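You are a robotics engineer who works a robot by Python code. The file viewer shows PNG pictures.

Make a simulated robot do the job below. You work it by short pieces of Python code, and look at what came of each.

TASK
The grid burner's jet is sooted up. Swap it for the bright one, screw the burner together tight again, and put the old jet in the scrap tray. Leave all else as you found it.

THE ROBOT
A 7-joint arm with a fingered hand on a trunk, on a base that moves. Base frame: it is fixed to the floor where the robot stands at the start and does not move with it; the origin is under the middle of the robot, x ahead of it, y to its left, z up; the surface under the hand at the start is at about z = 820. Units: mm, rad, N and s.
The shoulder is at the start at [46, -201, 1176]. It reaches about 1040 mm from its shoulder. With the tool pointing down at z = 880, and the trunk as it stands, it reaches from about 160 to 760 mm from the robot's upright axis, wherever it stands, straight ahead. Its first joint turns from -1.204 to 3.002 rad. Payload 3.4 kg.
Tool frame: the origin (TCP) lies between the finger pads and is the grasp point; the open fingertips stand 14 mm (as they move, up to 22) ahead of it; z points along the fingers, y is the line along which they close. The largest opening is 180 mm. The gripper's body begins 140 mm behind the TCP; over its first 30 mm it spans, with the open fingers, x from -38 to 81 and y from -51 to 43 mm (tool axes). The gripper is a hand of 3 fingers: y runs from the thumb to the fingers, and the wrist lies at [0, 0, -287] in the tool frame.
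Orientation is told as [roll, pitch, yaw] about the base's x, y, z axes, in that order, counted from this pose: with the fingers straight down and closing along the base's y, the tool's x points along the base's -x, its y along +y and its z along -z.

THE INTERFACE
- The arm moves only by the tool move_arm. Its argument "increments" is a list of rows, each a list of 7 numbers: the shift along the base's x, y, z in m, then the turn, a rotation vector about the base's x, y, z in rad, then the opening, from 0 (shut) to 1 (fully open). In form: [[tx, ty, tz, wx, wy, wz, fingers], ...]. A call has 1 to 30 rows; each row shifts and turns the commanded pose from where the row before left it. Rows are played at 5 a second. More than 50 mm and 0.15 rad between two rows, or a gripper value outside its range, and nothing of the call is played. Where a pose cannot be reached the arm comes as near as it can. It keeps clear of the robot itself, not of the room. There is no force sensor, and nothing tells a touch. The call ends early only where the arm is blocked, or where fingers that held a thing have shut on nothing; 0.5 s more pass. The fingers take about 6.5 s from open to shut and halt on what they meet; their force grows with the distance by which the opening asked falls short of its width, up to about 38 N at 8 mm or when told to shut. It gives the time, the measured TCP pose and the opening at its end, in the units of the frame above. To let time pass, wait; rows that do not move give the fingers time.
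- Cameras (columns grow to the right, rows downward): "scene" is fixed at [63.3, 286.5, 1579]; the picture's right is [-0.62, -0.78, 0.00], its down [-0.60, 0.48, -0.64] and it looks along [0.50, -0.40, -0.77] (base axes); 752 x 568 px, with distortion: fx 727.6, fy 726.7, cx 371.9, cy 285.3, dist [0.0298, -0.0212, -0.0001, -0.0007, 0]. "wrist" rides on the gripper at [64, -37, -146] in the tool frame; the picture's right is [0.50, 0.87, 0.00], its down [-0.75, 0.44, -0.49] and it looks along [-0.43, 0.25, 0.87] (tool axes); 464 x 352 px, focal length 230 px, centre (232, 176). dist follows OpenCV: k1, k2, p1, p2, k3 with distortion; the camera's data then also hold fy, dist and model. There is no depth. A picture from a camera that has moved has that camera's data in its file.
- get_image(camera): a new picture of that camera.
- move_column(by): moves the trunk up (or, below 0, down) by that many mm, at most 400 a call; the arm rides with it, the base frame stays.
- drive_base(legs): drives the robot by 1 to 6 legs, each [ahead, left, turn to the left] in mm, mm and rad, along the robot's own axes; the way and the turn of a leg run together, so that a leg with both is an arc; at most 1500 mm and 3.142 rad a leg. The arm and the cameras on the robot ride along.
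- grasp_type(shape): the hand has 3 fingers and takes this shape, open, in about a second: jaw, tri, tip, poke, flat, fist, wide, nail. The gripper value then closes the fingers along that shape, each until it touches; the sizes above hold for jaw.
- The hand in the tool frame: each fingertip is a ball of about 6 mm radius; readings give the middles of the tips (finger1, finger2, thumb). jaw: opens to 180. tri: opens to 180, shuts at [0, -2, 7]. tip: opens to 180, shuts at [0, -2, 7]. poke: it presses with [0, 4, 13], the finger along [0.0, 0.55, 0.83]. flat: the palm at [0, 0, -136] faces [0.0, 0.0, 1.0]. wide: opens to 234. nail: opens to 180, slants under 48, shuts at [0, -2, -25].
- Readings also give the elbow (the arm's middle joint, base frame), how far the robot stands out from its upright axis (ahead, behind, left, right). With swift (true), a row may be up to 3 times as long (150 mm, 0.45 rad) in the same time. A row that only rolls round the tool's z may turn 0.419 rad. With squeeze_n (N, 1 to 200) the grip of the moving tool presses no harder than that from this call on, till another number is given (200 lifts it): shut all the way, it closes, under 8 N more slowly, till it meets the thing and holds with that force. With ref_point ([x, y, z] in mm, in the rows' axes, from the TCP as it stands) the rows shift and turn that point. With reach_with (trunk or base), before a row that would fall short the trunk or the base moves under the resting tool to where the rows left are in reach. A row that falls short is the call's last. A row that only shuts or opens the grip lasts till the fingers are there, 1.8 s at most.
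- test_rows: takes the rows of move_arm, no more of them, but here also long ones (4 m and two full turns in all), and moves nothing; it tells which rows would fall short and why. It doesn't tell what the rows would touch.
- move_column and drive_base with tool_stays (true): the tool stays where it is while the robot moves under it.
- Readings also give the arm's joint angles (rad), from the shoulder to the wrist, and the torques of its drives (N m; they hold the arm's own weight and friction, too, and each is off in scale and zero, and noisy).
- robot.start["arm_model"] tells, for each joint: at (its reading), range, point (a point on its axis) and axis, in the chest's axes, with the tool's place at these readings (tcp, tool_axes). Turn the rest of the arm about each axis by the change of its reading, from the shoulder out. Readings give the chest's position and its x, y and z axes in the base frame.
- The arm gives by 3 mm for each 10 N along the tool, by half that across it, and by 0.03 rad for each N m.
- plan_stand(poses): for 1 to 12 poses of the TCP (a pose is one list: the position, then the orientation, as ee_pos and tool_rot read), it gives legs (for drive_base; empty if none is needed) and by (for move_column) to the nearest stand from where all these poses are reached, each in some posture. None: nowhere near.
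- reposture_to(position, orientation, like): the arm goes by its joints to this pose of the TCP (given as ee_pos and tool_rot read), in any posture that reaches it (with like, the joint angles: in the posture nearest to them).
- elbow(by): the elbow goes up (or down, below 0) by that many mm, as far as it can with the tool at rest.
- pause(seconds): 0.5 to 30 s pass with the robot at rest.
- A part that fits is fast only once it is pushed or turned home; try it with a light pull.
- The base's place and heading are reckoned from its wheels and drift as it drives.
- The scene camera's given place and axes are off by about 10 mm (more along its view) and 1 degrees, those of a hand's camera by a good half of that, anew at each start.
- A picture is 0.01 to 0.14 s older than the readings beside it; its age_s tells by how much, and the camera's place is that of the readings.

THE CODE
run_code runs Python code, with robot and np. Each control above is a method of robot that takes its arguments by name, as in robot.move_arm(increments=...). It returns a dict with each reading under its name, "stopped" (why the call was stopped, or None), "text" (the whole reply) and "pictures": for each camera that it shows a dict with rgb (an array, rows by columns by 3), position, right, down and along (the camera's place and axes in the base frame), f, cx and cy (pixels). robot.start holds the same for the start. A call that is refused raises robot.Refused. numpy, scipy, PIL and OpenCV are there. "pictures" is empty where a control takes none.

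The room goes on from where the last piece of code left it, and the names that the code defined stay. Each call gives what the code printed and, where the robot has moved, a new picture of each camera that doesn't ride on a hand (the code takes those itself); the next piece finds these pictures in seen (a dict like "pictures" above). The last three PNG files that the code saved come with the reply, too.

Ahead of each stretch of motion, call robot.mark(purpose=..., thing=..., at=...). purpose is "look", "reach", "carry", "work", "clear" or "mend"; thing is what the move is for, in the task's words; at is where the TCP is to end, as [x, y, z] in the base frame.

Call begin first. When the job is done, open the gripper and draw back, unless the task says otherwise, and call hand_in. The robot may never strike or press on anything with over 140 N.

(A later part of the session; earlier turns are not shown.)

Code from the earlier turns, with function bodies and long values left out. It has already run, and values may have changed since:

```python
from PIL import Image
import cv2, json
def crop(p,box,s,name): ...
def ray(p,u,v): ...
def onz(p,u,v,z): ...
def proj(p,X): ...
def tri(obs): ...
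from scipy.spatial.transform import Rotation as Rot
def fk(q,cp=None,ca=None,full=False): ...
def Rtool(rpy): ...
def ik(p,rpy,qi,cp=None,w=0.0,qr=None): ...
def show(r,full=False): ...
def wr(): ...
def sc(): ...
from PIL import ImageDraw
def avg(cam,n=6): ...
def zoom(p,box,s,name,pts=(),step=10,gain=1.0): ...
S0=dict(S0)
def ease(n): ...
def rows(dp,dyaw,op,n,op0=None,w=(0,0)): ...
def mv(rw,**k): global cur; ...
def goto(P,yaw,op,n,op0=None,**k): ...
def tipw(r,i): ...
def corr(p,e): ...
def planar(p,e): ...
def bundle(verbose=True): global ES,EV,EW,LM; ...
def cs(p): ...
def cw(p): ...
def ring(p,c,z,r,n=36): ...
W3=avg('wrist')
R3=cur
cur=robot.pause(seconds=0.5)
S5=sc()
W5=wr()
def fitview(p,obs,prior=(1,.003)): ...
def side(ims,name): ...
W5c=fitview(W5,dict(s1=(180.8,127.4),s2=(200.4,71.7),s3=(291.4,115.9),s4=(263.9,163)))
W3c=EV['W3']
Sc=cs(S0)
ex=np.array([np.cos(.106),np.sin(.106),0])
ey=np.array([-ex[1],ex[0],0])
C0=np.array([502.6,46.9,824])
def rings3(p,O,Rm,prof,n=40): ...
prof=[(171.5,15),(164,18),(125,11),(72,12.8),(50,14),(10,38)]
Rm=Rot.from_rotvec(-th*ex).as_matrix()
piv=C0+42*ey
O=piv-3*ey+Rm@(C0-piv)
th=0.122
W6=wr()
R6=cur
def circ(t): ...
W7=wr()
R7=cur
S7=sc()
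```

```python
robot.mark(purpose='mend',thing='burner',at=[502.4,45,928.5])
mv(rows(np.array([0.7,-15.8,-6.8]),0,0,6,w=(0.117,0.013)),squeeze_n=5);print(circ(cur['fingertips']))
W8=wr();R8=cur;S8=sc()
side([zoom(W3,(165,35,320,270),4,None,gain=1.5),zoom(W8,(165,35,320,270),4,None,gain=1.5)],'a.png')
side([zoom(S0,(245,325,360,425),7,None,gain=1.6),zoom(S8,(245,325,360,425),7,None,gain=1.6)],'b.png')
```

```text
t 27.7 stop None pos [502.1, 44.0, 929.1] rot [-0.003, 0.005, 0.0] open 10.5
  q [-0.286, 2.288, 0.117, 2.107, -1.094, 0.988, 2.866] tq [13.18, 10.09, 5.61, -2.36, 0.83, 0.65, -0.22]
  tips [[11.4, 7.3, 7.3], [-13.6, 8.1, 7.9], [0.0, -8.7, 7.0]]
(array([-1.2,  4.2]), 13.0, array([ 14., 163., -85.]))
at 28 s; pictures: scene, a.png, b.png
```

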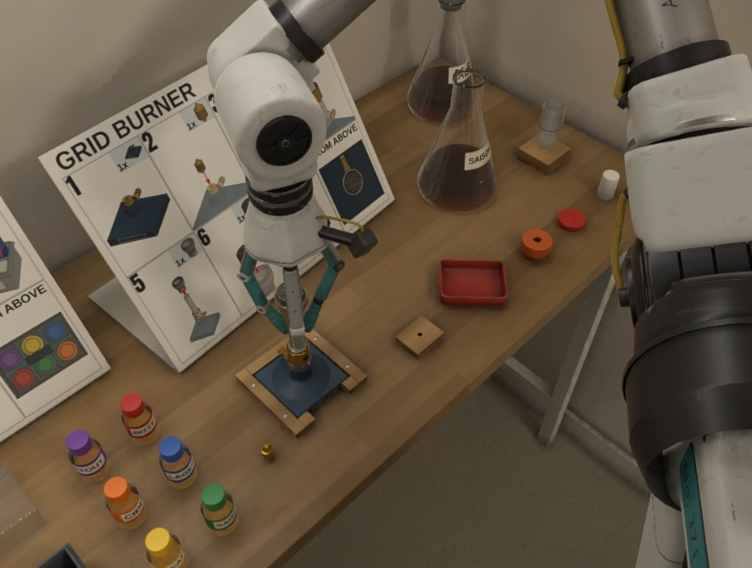

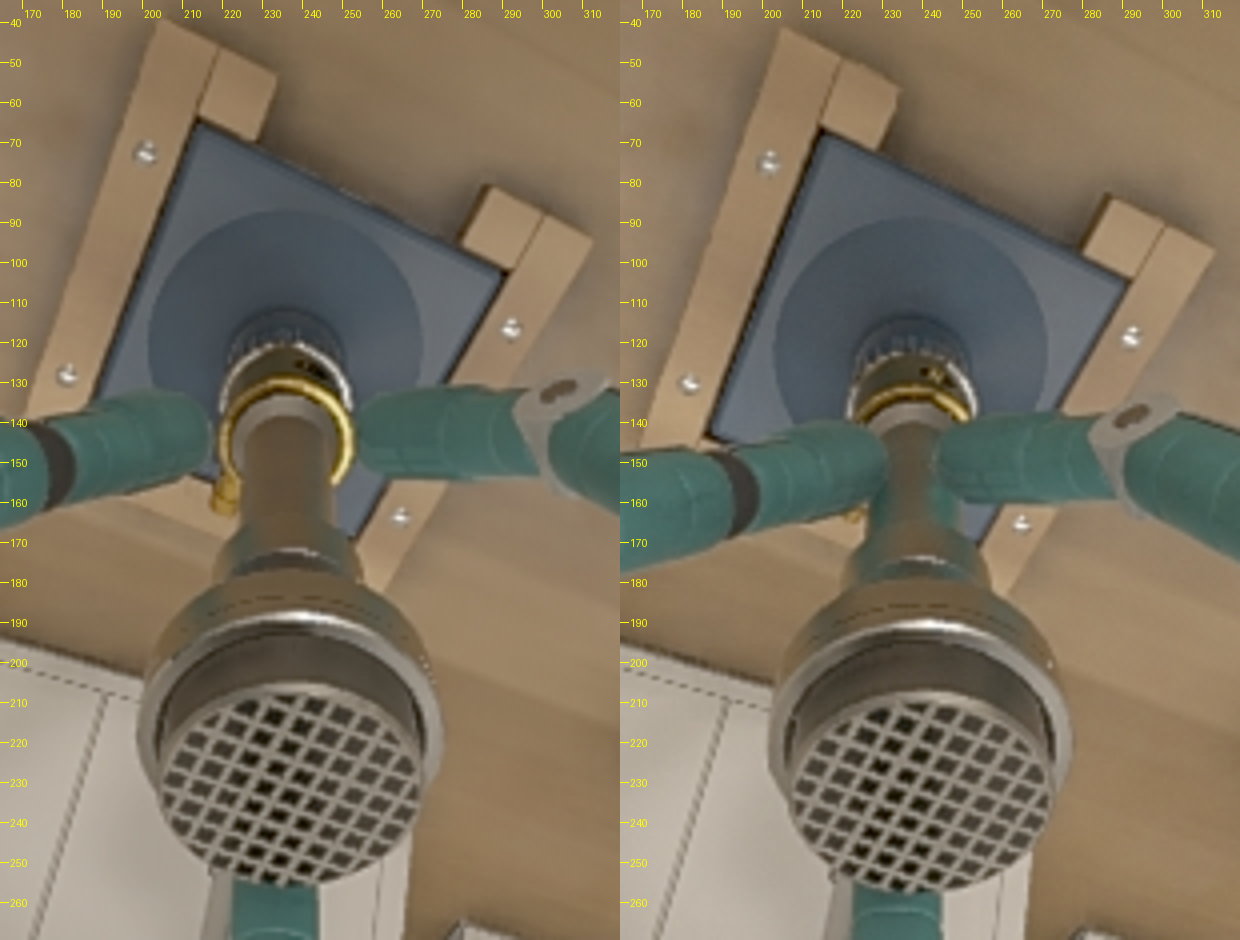

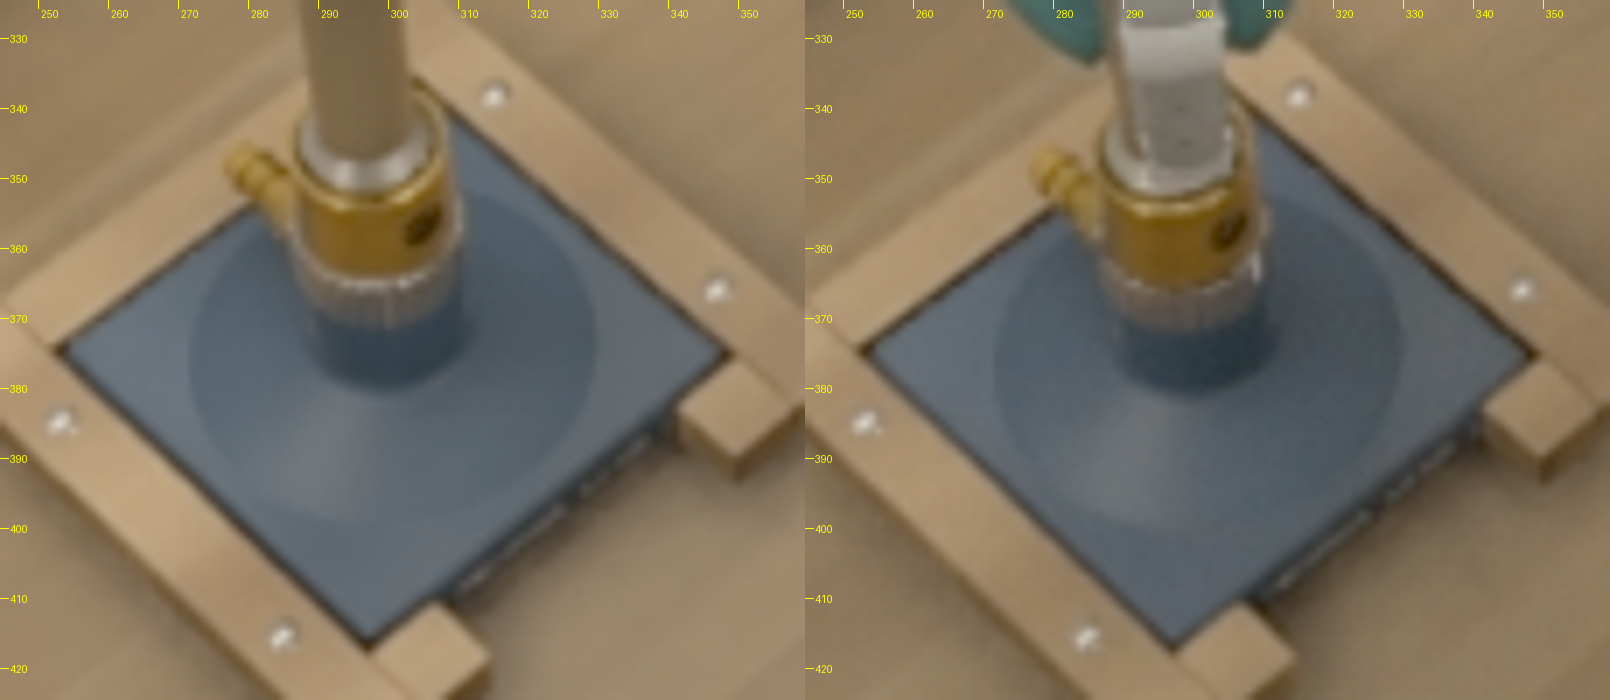

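```python
robot.mark(purpose='reach',thing='burner barrel',at=[502.8,46.8,917])
mv([[0,0,0,0,0,0,25/180]]+rows(np.array([502.8,46.8,917.5])-cur['ee_pos'],0,23,3,op0=25))
W9=wr();R9=cur
mv([[0,0,0,0,0,0,0.0]],squeeze_n=7.5);print(circ(cur['fingertips']))
W10=wr();R10=cur
side([zoom(W9,(165,35,320,310),4,None,gain=1.5),zoom(W10,(165,35,320,310),4,None,gain=1.5)],'a.png')
```

```text
t 30.5 stop None pos [503.1, 47.1, 916.6] rot [-0.003, 0.005, 0.0] open 23.3
  q [-0.325, 2.297, 0.122, 2.1, -1.105, 0.96, 2.873] tq [12.32, 10.46, 6.3, -2.99, 0.61, -0.08, -0.21]
  tips [[15.1, 8.1, 7.7], [-15.7, 8.8, 6.6], [-0.2, -17.7, 6.9]]
t 31.8 stop None pos [503.0, 47.1, 916.5] rot [-0.003, 0.005, 0.0] open 12.7
  q [-0.325, 2.297, 0.12, 2.1, -1.107, 0.958, 2.875] tq [13.54, 9.8, 5.93, -2.92, 0.57, -0.05, -0.19]
  tips [[11.1, 5.8, 7.2], [-12.8, 5.0, 5.8], [0.4, -12.0, 7.1]]
(array([-0.7,  0.8]), 12.8, array([ 23., 161., -85.]))
at 32 s; pictures: scene, a.png
```

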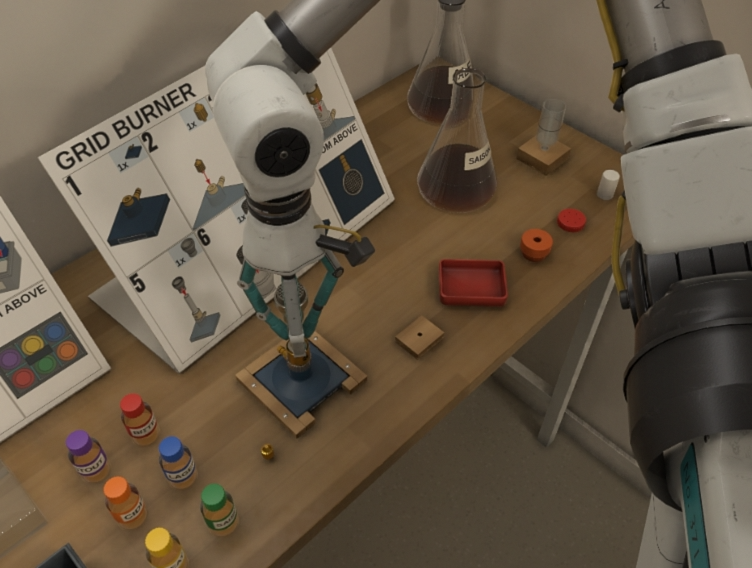

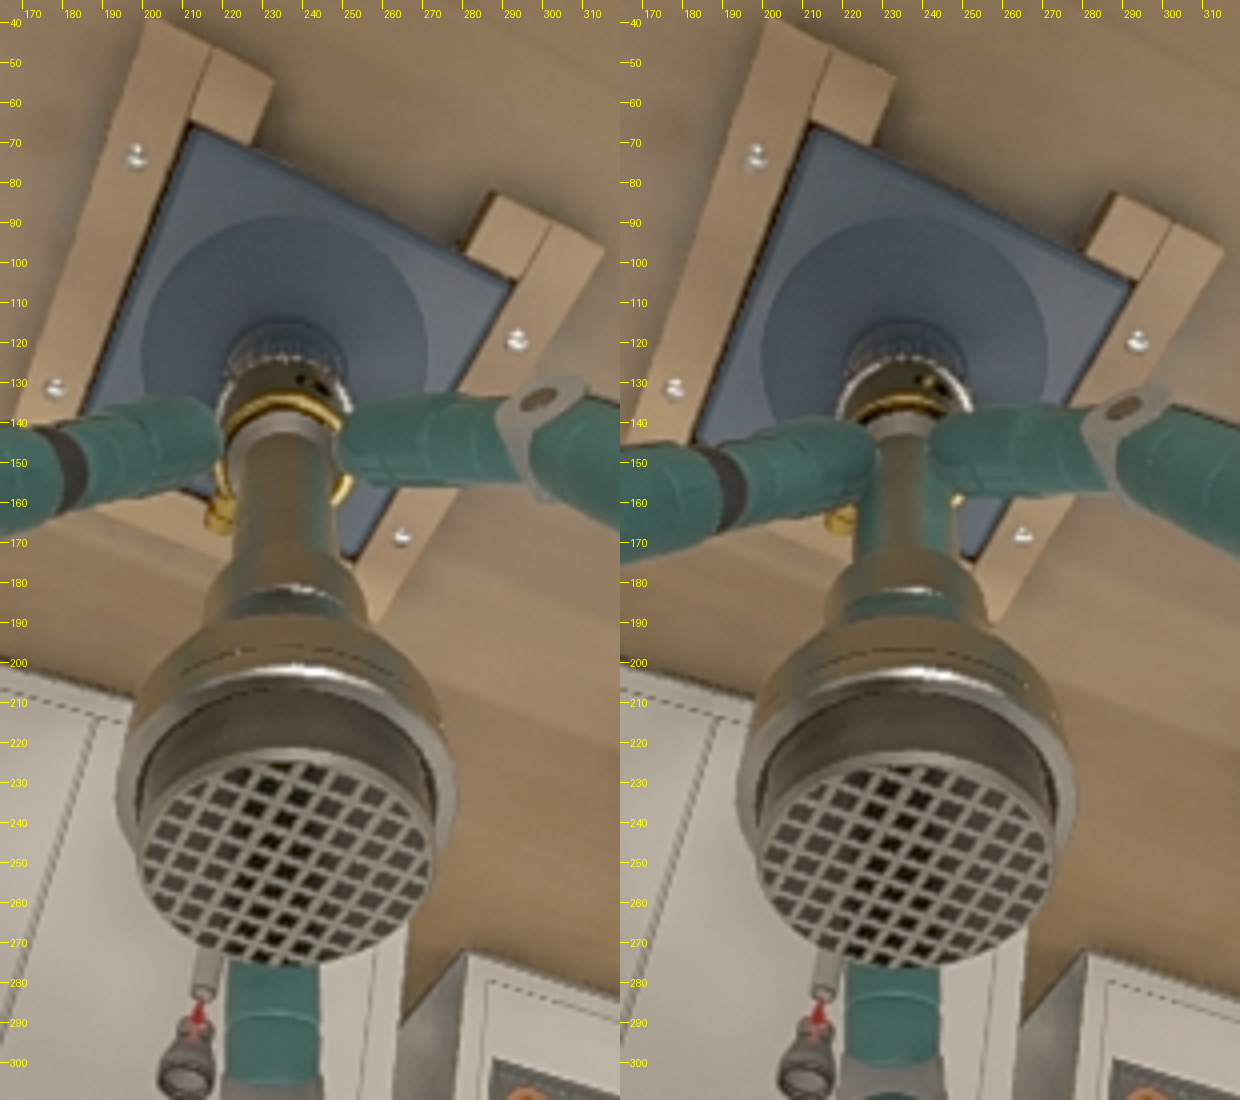

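```python
robot.mark(purpose='work',thing='burner barrel',at=[503,47,917])
mv(rows([0,0,0],0.45,0,4));print(circ(cur['fingertips']))
W11=wr();R11=cur
side([zoom(W10,(165,35,320,310),4,None,gain=1.5),zoom(W11,(165,35,320,310),4,None,gain=1.5)],'a.png')
```

```text
t 33.1 stop None pos [502.9, 47.2, 916.3] rot [0.003, 0.002, 0.45] open 11.6
  q [-0.347, 2.227, 0.19, 2.098, -1.166, 1.026, 2.466] tq [12.01, 9.82, 6.9, -2.22, 0.99, -0.08, -0.32]
  tips [[8.4, 8.1, 7.2], [-11.7, 3.9, 6.9], [0.4, -12.0, 7.1]]
(array([-0.4, -0. ]), 12.0, array([ 43., 161., -86.]))
at 33 s; pictures: scene, a.png
```

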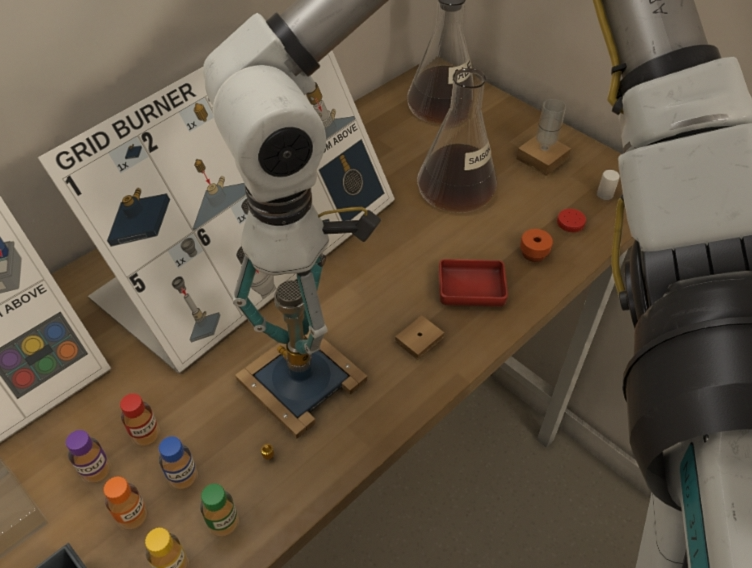

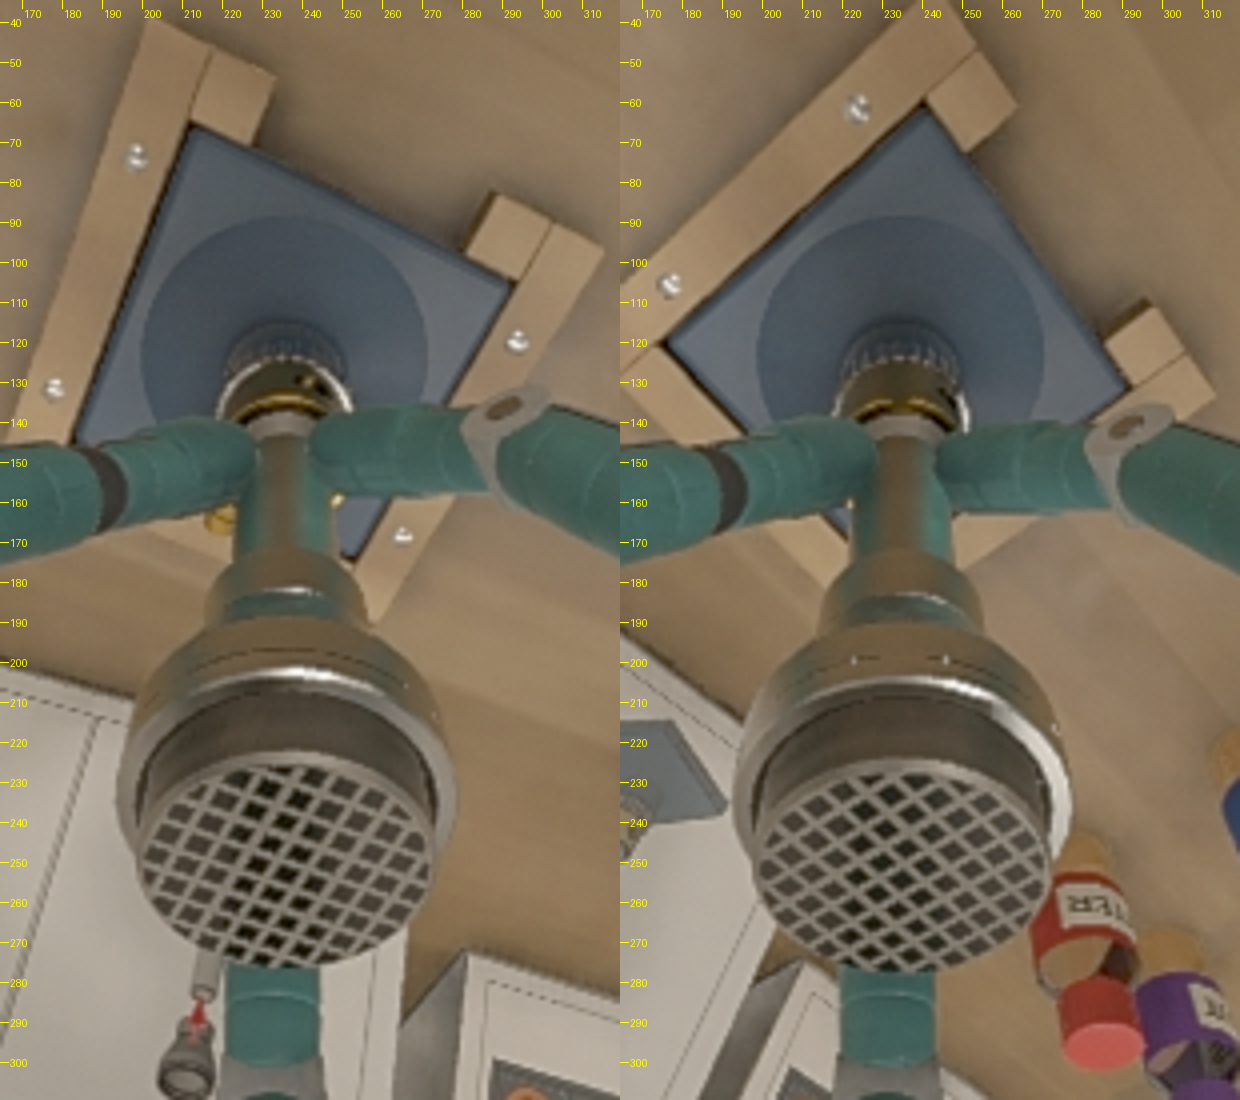

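```python
def projN(p,X):
    X=np.asarray(X,float)-p['position'];z=X@p['along'];x=X@p['right']/z;y=X@p['down']/z
    if 'dist' in p:
        k1,k2,p1,p2,k3=p['dist']; r2=x*x+y*y; f=1+k1*r2+k2*r2*r2
        x,y=x*f+2*p1*x*y+p2*(r2+2*x*x), y*f+p1*(r2+2*y*y)+2*p2*x*y
    return np.stack([p['f']*x+p['cx'],p.get('fy',p['f'])*y+p['cy']],-1)
def ortho(p,c,half,res):
    g=np.arange(-half,half+1e-6,res);X,Y=np.meshgrid(g,-g)
    uv=projN(p,np.stack([X+c[0],Y+c[1],0*X+c[2]],-1)).astype(np.float32)
    return cv2.remap(p['rgb'],uv[...,0],uv[...,1],cv2.INTER_CUBIC),X,Y
def gridang(p,c=(502.8,46.9,996.5)):
    im,X,Y=ortho(p,c,12,0.2);g=im.astype(float).mean(2);w=np.clip(1-(X*X+Y*Y)/144,0,1);g=(g-(g*w).sum()/w.sum())*w
    best=(0,)
    def sc_(a,per):
        return sum(abs((g*np.exp(2j*np.pi*(X*np.cos(b)+Y*np.sin(b))/per)).sum()) for b in (a,a+np.pi/2))
    best=max((sc_(np.radians(a),per),a,per) for a in range(0,90,3) for per in np.arange(2.7,3.8,0.15))
    best=max((sc_(np.radians(a),per),a,per) for a in best[1]+np.arange(-2,2.1,.4) for per in best[2]+np.arange(-.12,.13,.02))
    return round(float(best[1]),1),round(float(best[2]),2)
for w in (W3,W8,W10,W11): print(gridang(cw(w)))
print('barb',tri([(Sc,278.8,348),(W3c,220.5,159.8),(EV['W0'],291.3,192.2)]))
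prof=[(51,14),(40,14),(73,13)]
zoom(S0,(268,330,322,388),16,'a.png',pts=rings3(Sc,np.array([502.8,46.9,824]),np.eye(3),prof),gain=1.7)
zoom(W11,(0,0,464,352),2,'b.png',step=20)
```

```text
(6.0, 3.13)
(6.0, 3.06)
(5.6, 3.09)
(5.6, 3.09)
barb (array([539.8,  50.8, 852.7]), [0.8, 0.4, 0.7])
at 33 s; pictures: a.png, b.png
```

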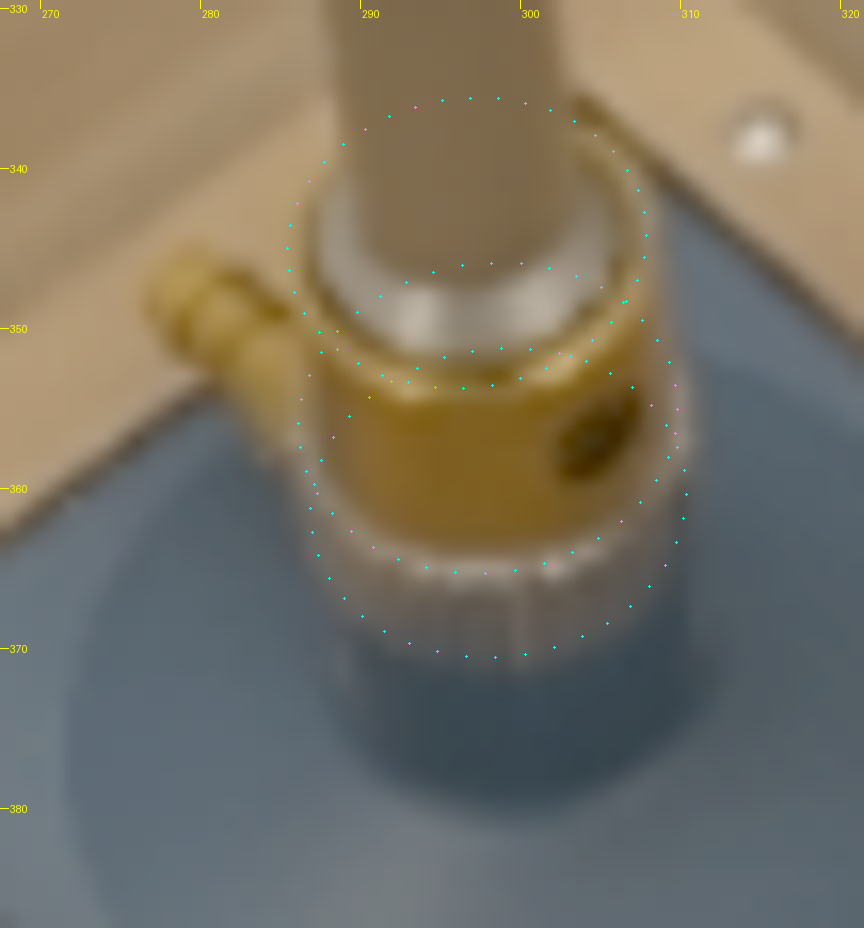

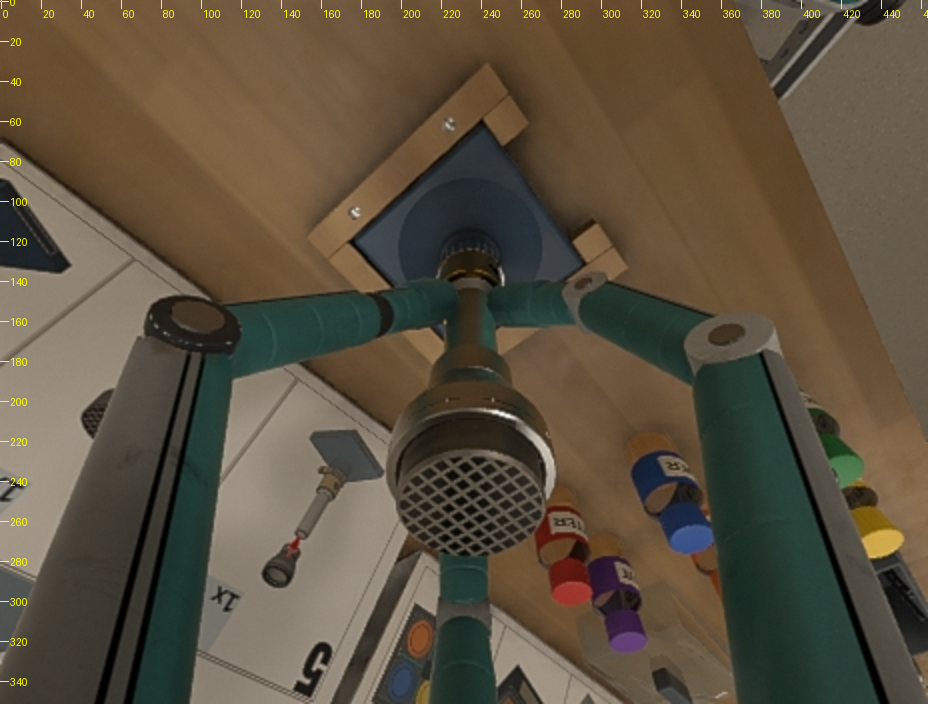

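```python
robot.mark(purpose='reach',thing='knurled ring of the barrel',at=[502.8,47,877])
mv([[0,0,0,0,0,0,38/180]]+rows([0,0,877-916.5],-0.42,38,6))
W12=wr();R12=cur;S12=avg('scene')
zoom(W12,(132,60,332,352),3.5,'a.png',gain=1.5,step=20,pts=[proj(cw(W12),tipw(cur,i)) for i in range(3)])
zoom(S12,(250,320,350,410),10,'b.png',gain=1.6,pts=[proj(Sc,tipw(cur,i)) for i in range(3)])
```

```text
t 36.0 stop None pos [502.3, 48.4, 876.7] rot [0.0, 0.004, 0.03] open 37.2
  q [-0.426, 2.302, 0.127, 2.1, -1.173, 0.874, 2.889] tq [13.05, 9.98, 5.37, -2.48, 0.73, -0.1, -0.16]
  tips [[22.2, 13.2, 8.1], [-22.5, 12.6, 7.6], [-0.5, -24.6, 7.5]]
at 36 s; pictures: scene, a.png, b.png
```

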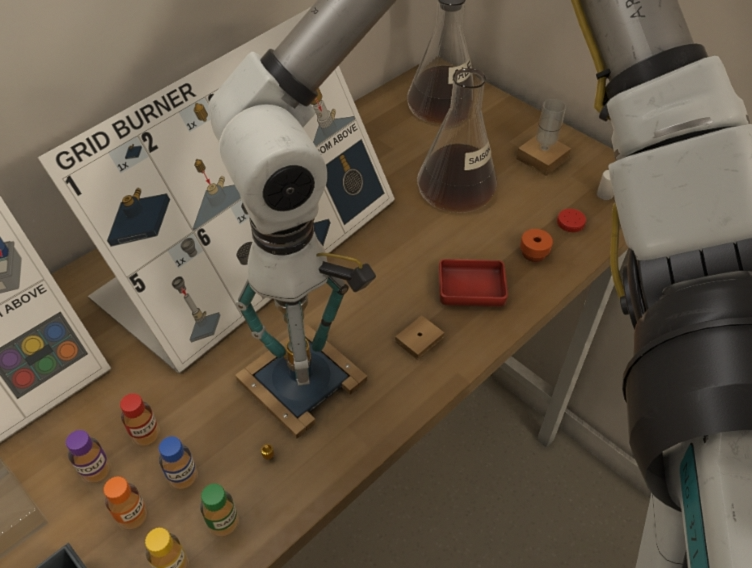

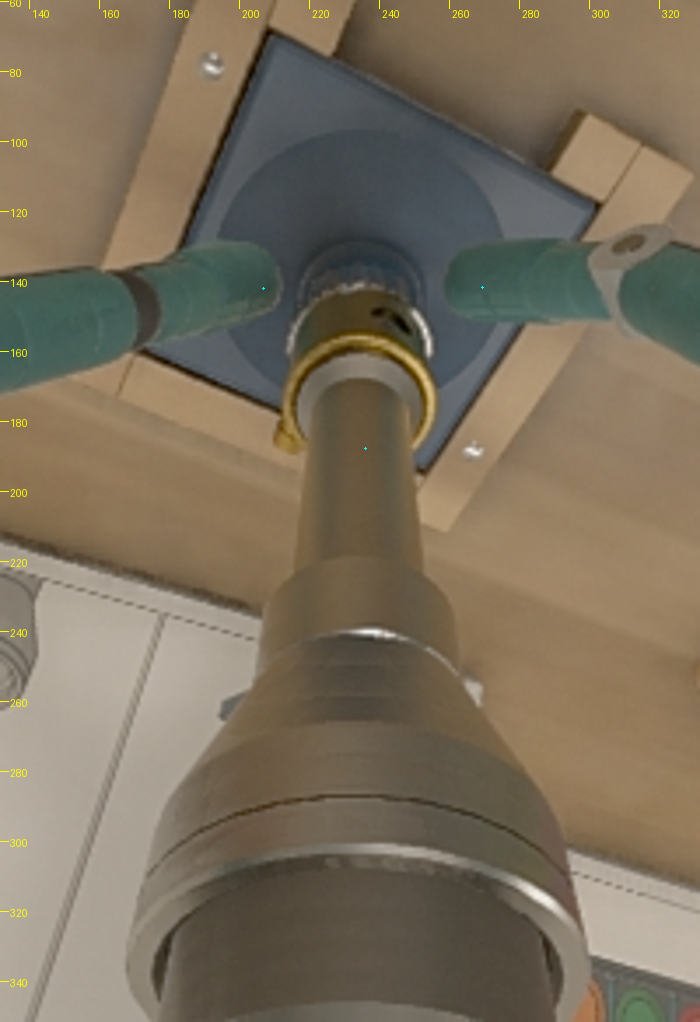

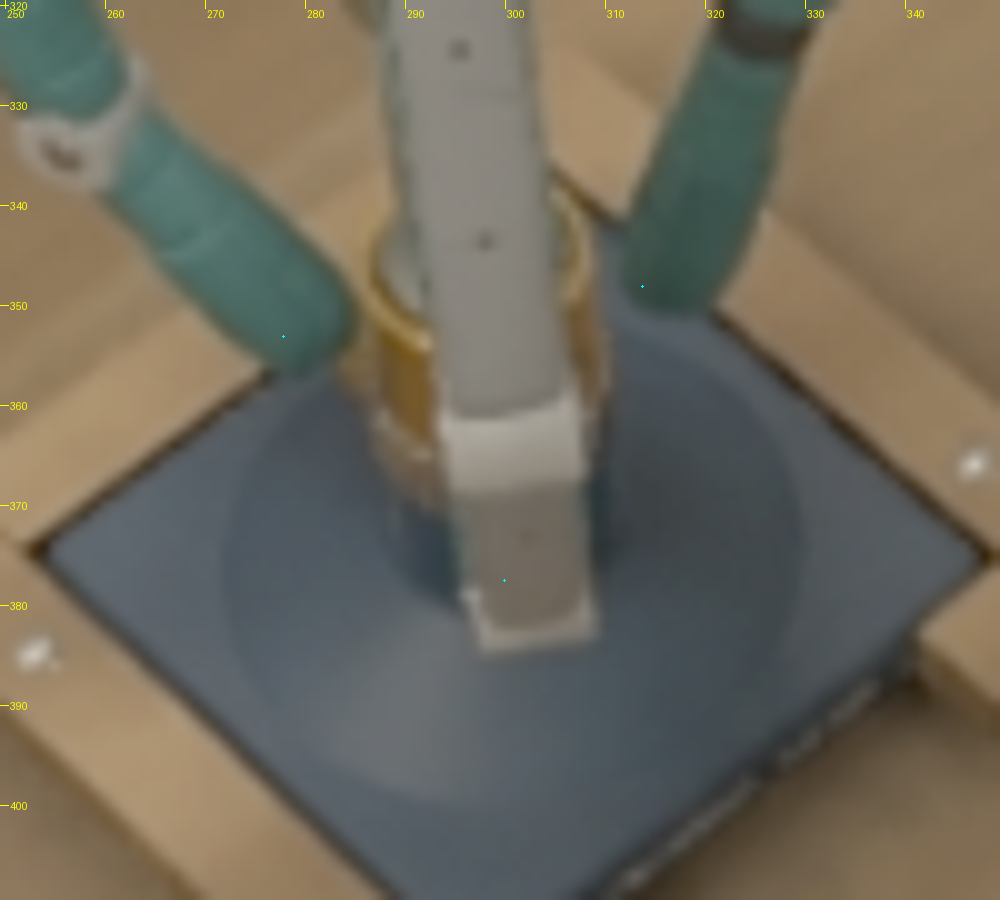

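```python
W12c=fitview(W12,dict(s2=(192.2,78),s4=(266.8,188.3),A=(330,110)))
print('thumb',tri([(Sc,316.3,346.2),(W12c,202.5,139)]),tipw(cur,2))
print('thumb R3',tri([(Sc,312.5,320.7),(W3c,208,142.5)]),tipw(R3,2))
O_=np.array([502.8,46.9,824])
zoom(W12,(180,110,290,210),9,'a.png',gain=1.7,pts=rings3(W12c,O_,np.eye(3),[(51,14),(40,14),(73,13)]))
```

```text
viewfit [ 7.176e-01 -3.232e-01  1.446e-01 -0.000e+00  1.400e-03 -7.000e-04] [ 0.4  0.1  0.1  0.5 -0.3 -0.6]
thumb (array([501.7,  20.8, 872.1]), [0.4, 0.4]) [503.5076739   23.82516694 869.19806001]
thumb R3 (array([501. ,  23.5, 925.1]), [0.2, 0.2]) [503.56446854  26.10793553 920.18031979]
at 36 s; pictures: a.png
```

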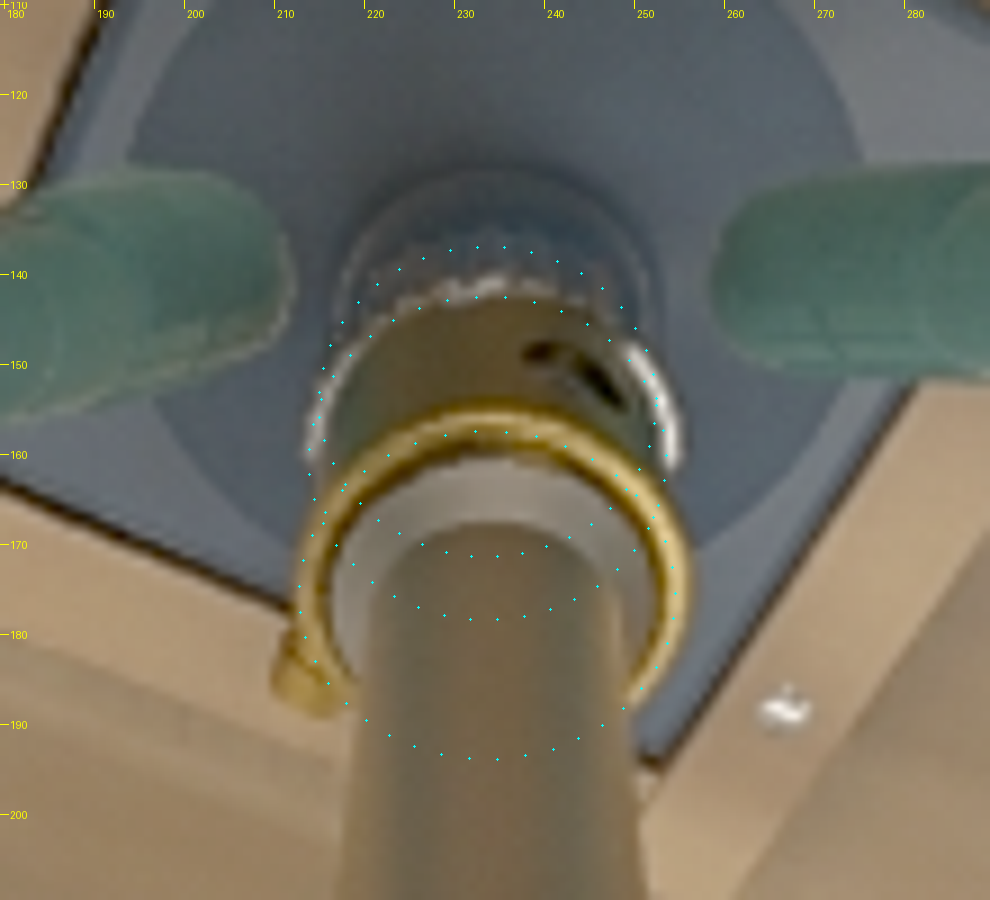

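```python
mv([[0.0001,-0.0011,-0.0012,0,0,0,34/180],[0,0,0,0,0,0,0.0]],squeeze_n=11);print(circ(cur['fingertips']))
W13=wr();R13=cur
robot.mark(purpose='work',thing='burner barrel',at=[502.6,47,875.6])
if not cur['stopped'] and np.linalg.norm(circ(cur['fingertips'])[0])<3:
    mv(rows([0,0,0],0.45,0,4));print(circ(cur['fingertips']))
W14=wr();R14=cur;S14=sc()
side([zoom(W13,(165,65,320,340),4,None,gain=1.5),zoom(W14,(165,65,320,340),4,None,gain=1.5)],'a.png')
zoom(S14,(250,320,350,410),8,'b.png',gain=1.6)
```

```text
t 37.6 stop None pos [501.6, 45.7, 875.9] rot [0.0, 0.004, 0.03] open 25.8
  q [-0.428, 2.3, 0.124, 2.101, -1.176, 0.871, 2.89] tq [14.57, 9.88, 6.73, -1.78, 1.0, -0.49, -0.22]
  tips [[15.8, 8.7, 6.4], [-16.5, 8.3, 7.0], [0.5, -15.2, 5.7]]
(array([-0.3,  2.1]), 17.4, array([ 22., 159., -87.]))
t 39.0 stop None pos [503.6, 46.6, 875.7] rot [0.0, 0.005, 0.473] open 24.5
  q [-0.454, 2.239, 0.188, 2.098, -1.236, 0.937, 2.485] tq [13.41, 9.3, 7.71, -0.98, 1.35, -0.35, -0.48]
  tips [[14.8, 10.5, 7.0], [-18.7, 3.4, 6.6], [-0.7, -15.4, 6.1]]
(array([-1. ,  2.4]), 17.8, array([ 27., 177., -89.]))
at 39 s; pictures: scene, a.png, b.png
```

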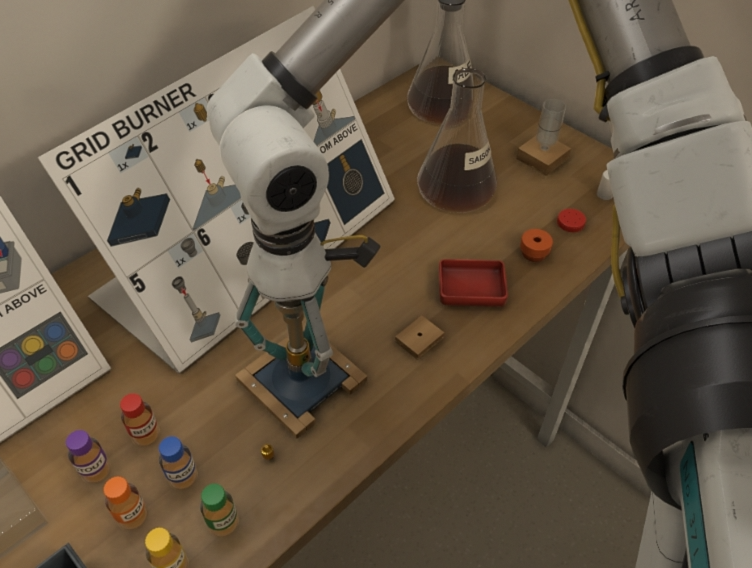

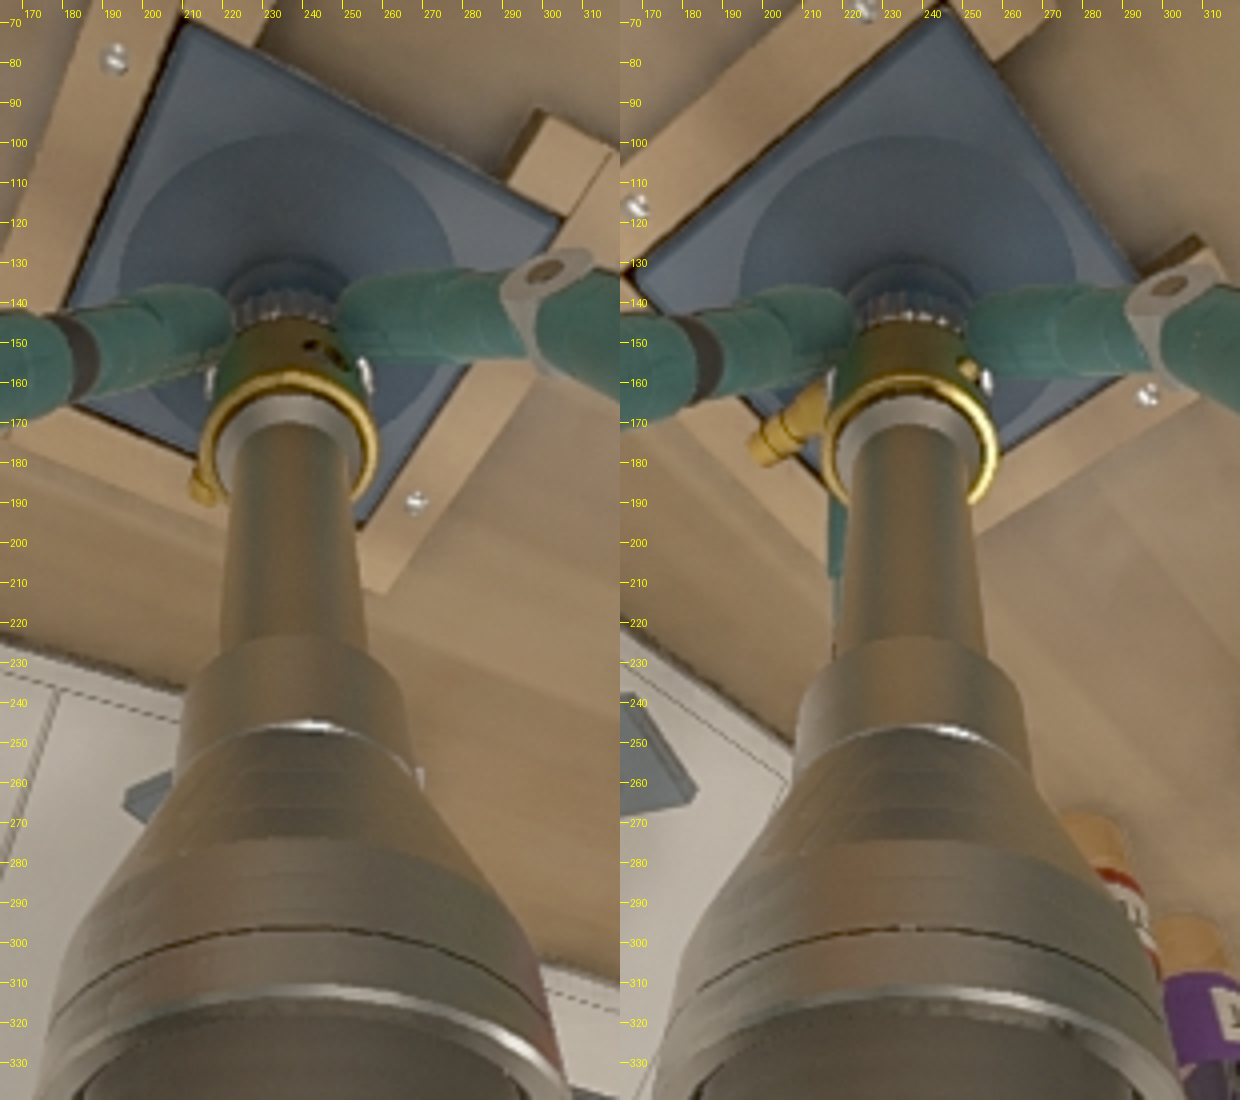

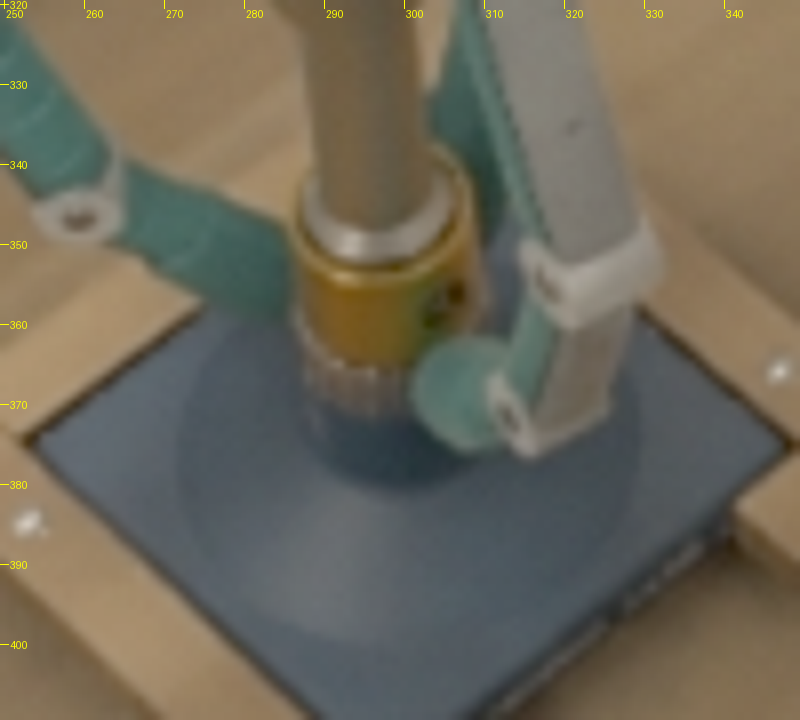

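```python
def unwrap(p,c=(502.8,46.9),r_=13.5,z0=858,z1=902,a0=None,span=180,s=5,gain=1.6):
    ac=np.degrees(np.arctan2(p['position'][1]-c[1],p['position'][0]-c[0]))%360
    if a0 is None:a0=round((ac-span/2)/10)*10
    A,Z=np.meshgrid(np.radians(a0+np.arange(span*s)/s),np.arange(z1,z0,-1/6))
    uv=projN(p,np.stack([c[0]+r_*np.cos(A),c[1]+r_*np.sin(A),Z],-1)).astype(np.float32)
    a=cv2.remap(p['rgb'],uv[...,0],uv[...,1],cv2.INTER_CUBIC);a=(255*(a/255.)**(1/gain)).astype(np.uint8)
    im=Image.fromarray(a);d=ImageDraw.Draw(im)
    for k in range(0,span,10): d.line([k*s,0,k*s,8],fill='yellow');d.text((k*s+2,6),str(int(a0+k)),fill='yellow')
    for z in range(int(z0//5*5+5),int(z1),5): y=(z1-z)*6;d.line([0,y,8,y],fill='yellow');d.text((10,y-5),str(z),fill='yellow')
    return im
def stack(ims,name):
    im=Image.new('RGB',(max(i.width for i in ims),sum(i.height for i in ims)));y=0
    for i in ims: im.paste(i,(0,y));y+=i.height
    im.save(name)
stack([unwrap(p,a0=110) for p in (cw(W12),cw(W13),cw(W14),cs(S0),cs(S14))],'a.png')
```

```text
at 39 s; pictures: a.png
```

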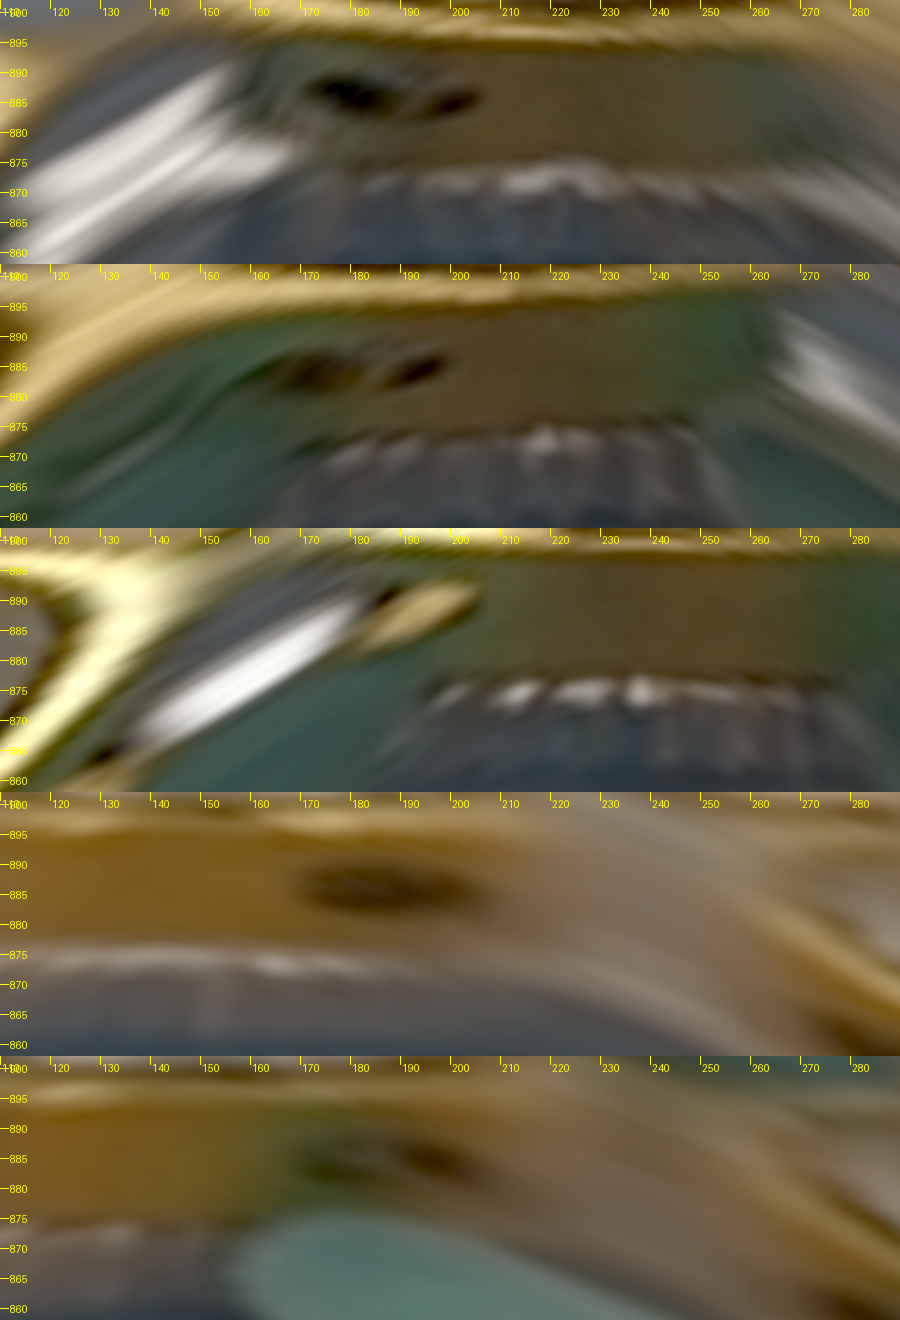

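```python
SIG=np.array([.45,.3,.3,.3,.08,.08,.02])
def wrench(r,ref):
    q=np.array(r['joint angles']);p,R,pts,axs=fk(q,np.array(r['chest position']),np.array(r['chest axes']).T,True)
    J=np.array([np.r_[np.cross(a,p-o)/1000,a] for a,o in zip(axs,pts)])
    dt=np.array(r['joint torques'])-np.array(ref['joint torques'])
    A=np.vstack([J/SIG[:,None],np.diag([1/20]*3+[1/.3,1/.3,1/2])]);b=np.r_[dt/SIG,np.zeros(6)]
    return np.linalg.lstsq(A,b,rcond=None)[0].round(2)
print('by robot on thing', wrench(R13,R12),wrench(R14,R12),wrench(R10,R9),wrench(R11,R9),wrench(R7,R6),wrench(R8,R3),sep='\n')
zoom(S14,(250,320,350,410),8,'b.png',gain=1.6,pts=[proj(Sc,tipw(cur,i)) for i in range(3)])
zoom(W14,(180,110,290,210),9,'a.png',gain=1.7,pts=rings3(cw(W14),O_,np.eye(3),[(51,14.5),(40,14.5),(73,13.5)])+[proj(cw(W14),tipw(cur,i)) for i in range(3)])
```

```text
by robot on thing
[-1.77  0.8   2.76  0.2  -0.34  0.06]
[-3.14  1.24  3.28  0.1  -0.14  0.32]
[ 0.07 -1.85  1.03  0.48  0.   -0.02]
[-1.54  0.13  0.45  0.1   0.05  0.11]
[-0.14  0.32  5.64 -0.09  0.09 -0.07]
[-0.58 -2.56  2.82  0.08  0.13  0.02]
at 39 s; pictures: b.png, a.png
```

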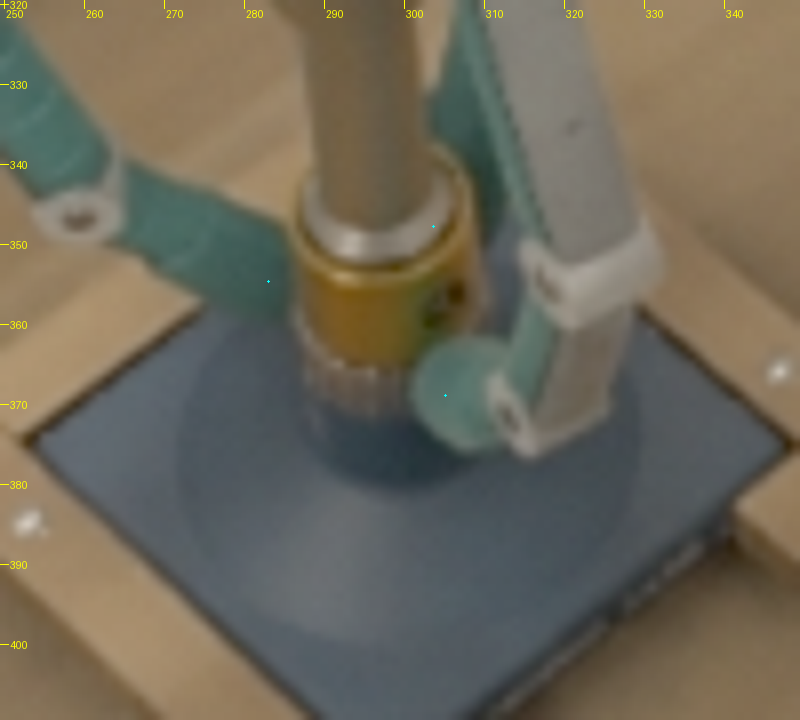

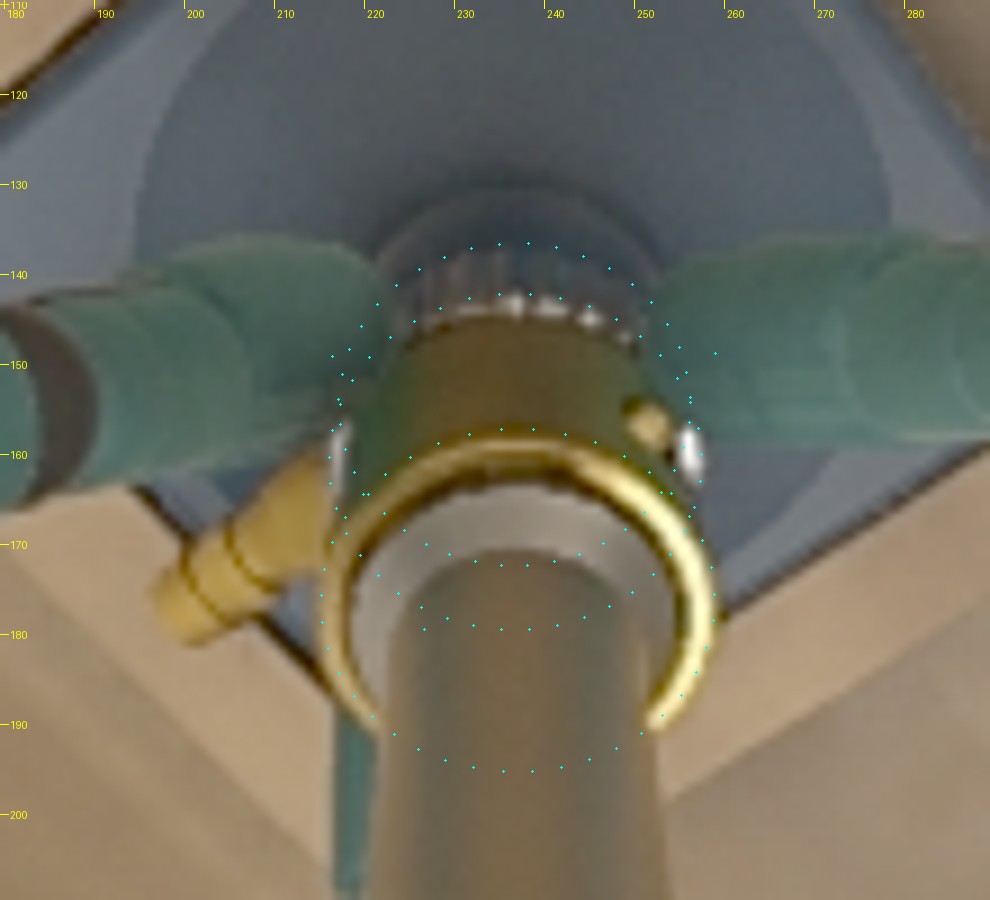

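```python
mv([[0,0,-0.001,0,0,0,0.0]],squeeze_n=16);print(circ(cur['fingertips']),wrench(cur,R12))
c_,r_,an=circ(cur['fingertips'])
if not cur['stopped'] and np.linalg.norm(c_)<4.2:
    mv(rows([0,0,0],0.22,0,3));print(circ(cur['fingertips']),wrench(cur,R12))
W15=wr();R15=cur;S15=sc()
side([zoom(W14,(165,65,320,340),4,None,gain=1.5),zoom(W15,(165,65,320,340),4,None,gain=1.5)],'a.png')
side([zoom(S14,(250,280,350,410),6,None,gain=1.6),zoom(S15,(250,280,350,410),6,None,gain=1.6)],'b.png')
```

```text
t 39.9 stop None pos [504.1, 46.5, 875.3] rot [-0.002, 0.003, 0.471] open 24.7
  q [-0.454, 2.239, 0.188, 2.096, -1.236, 0.935, 2.487] tq [12.91, 9.3, 7.07, -0.06, 1.31, -0.31, -0.47]
  tips [[15.7, 8.3, 6.4], [-18.4, 5.1, 5.9], [-0.7, -15.4, 6.1]]
(array([-0.9,  2.3]), 17.7, array([ 20., 171., -89.])) [-4.49  0.91  1.36  0.15 -0.39  0.31]
t 41.1 stop None pos [509.9, 44.7, 875.5] rot [-0.003, -0.003, 0.694] open 18.5
  q [-0.461, 2.22, 0.211, 2.089, -1.257, 0.962, 2.271] tq [10.56, 8.44, 7.45, 6.44, 4.27, -0.85, -0.2]
  tips [[7.1, -10.9, 0.5], [-12.0, 0.9, 4.3], [-0.3, -7.8, 4.6]]
(array([21.4, 33.6]), 46.7, array([-108., -136., -118.])) [-17.63   4.74  -0.94   0.16  -0.82   0.05]
at 41 s; pictures: scene, a.png, b.png
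```

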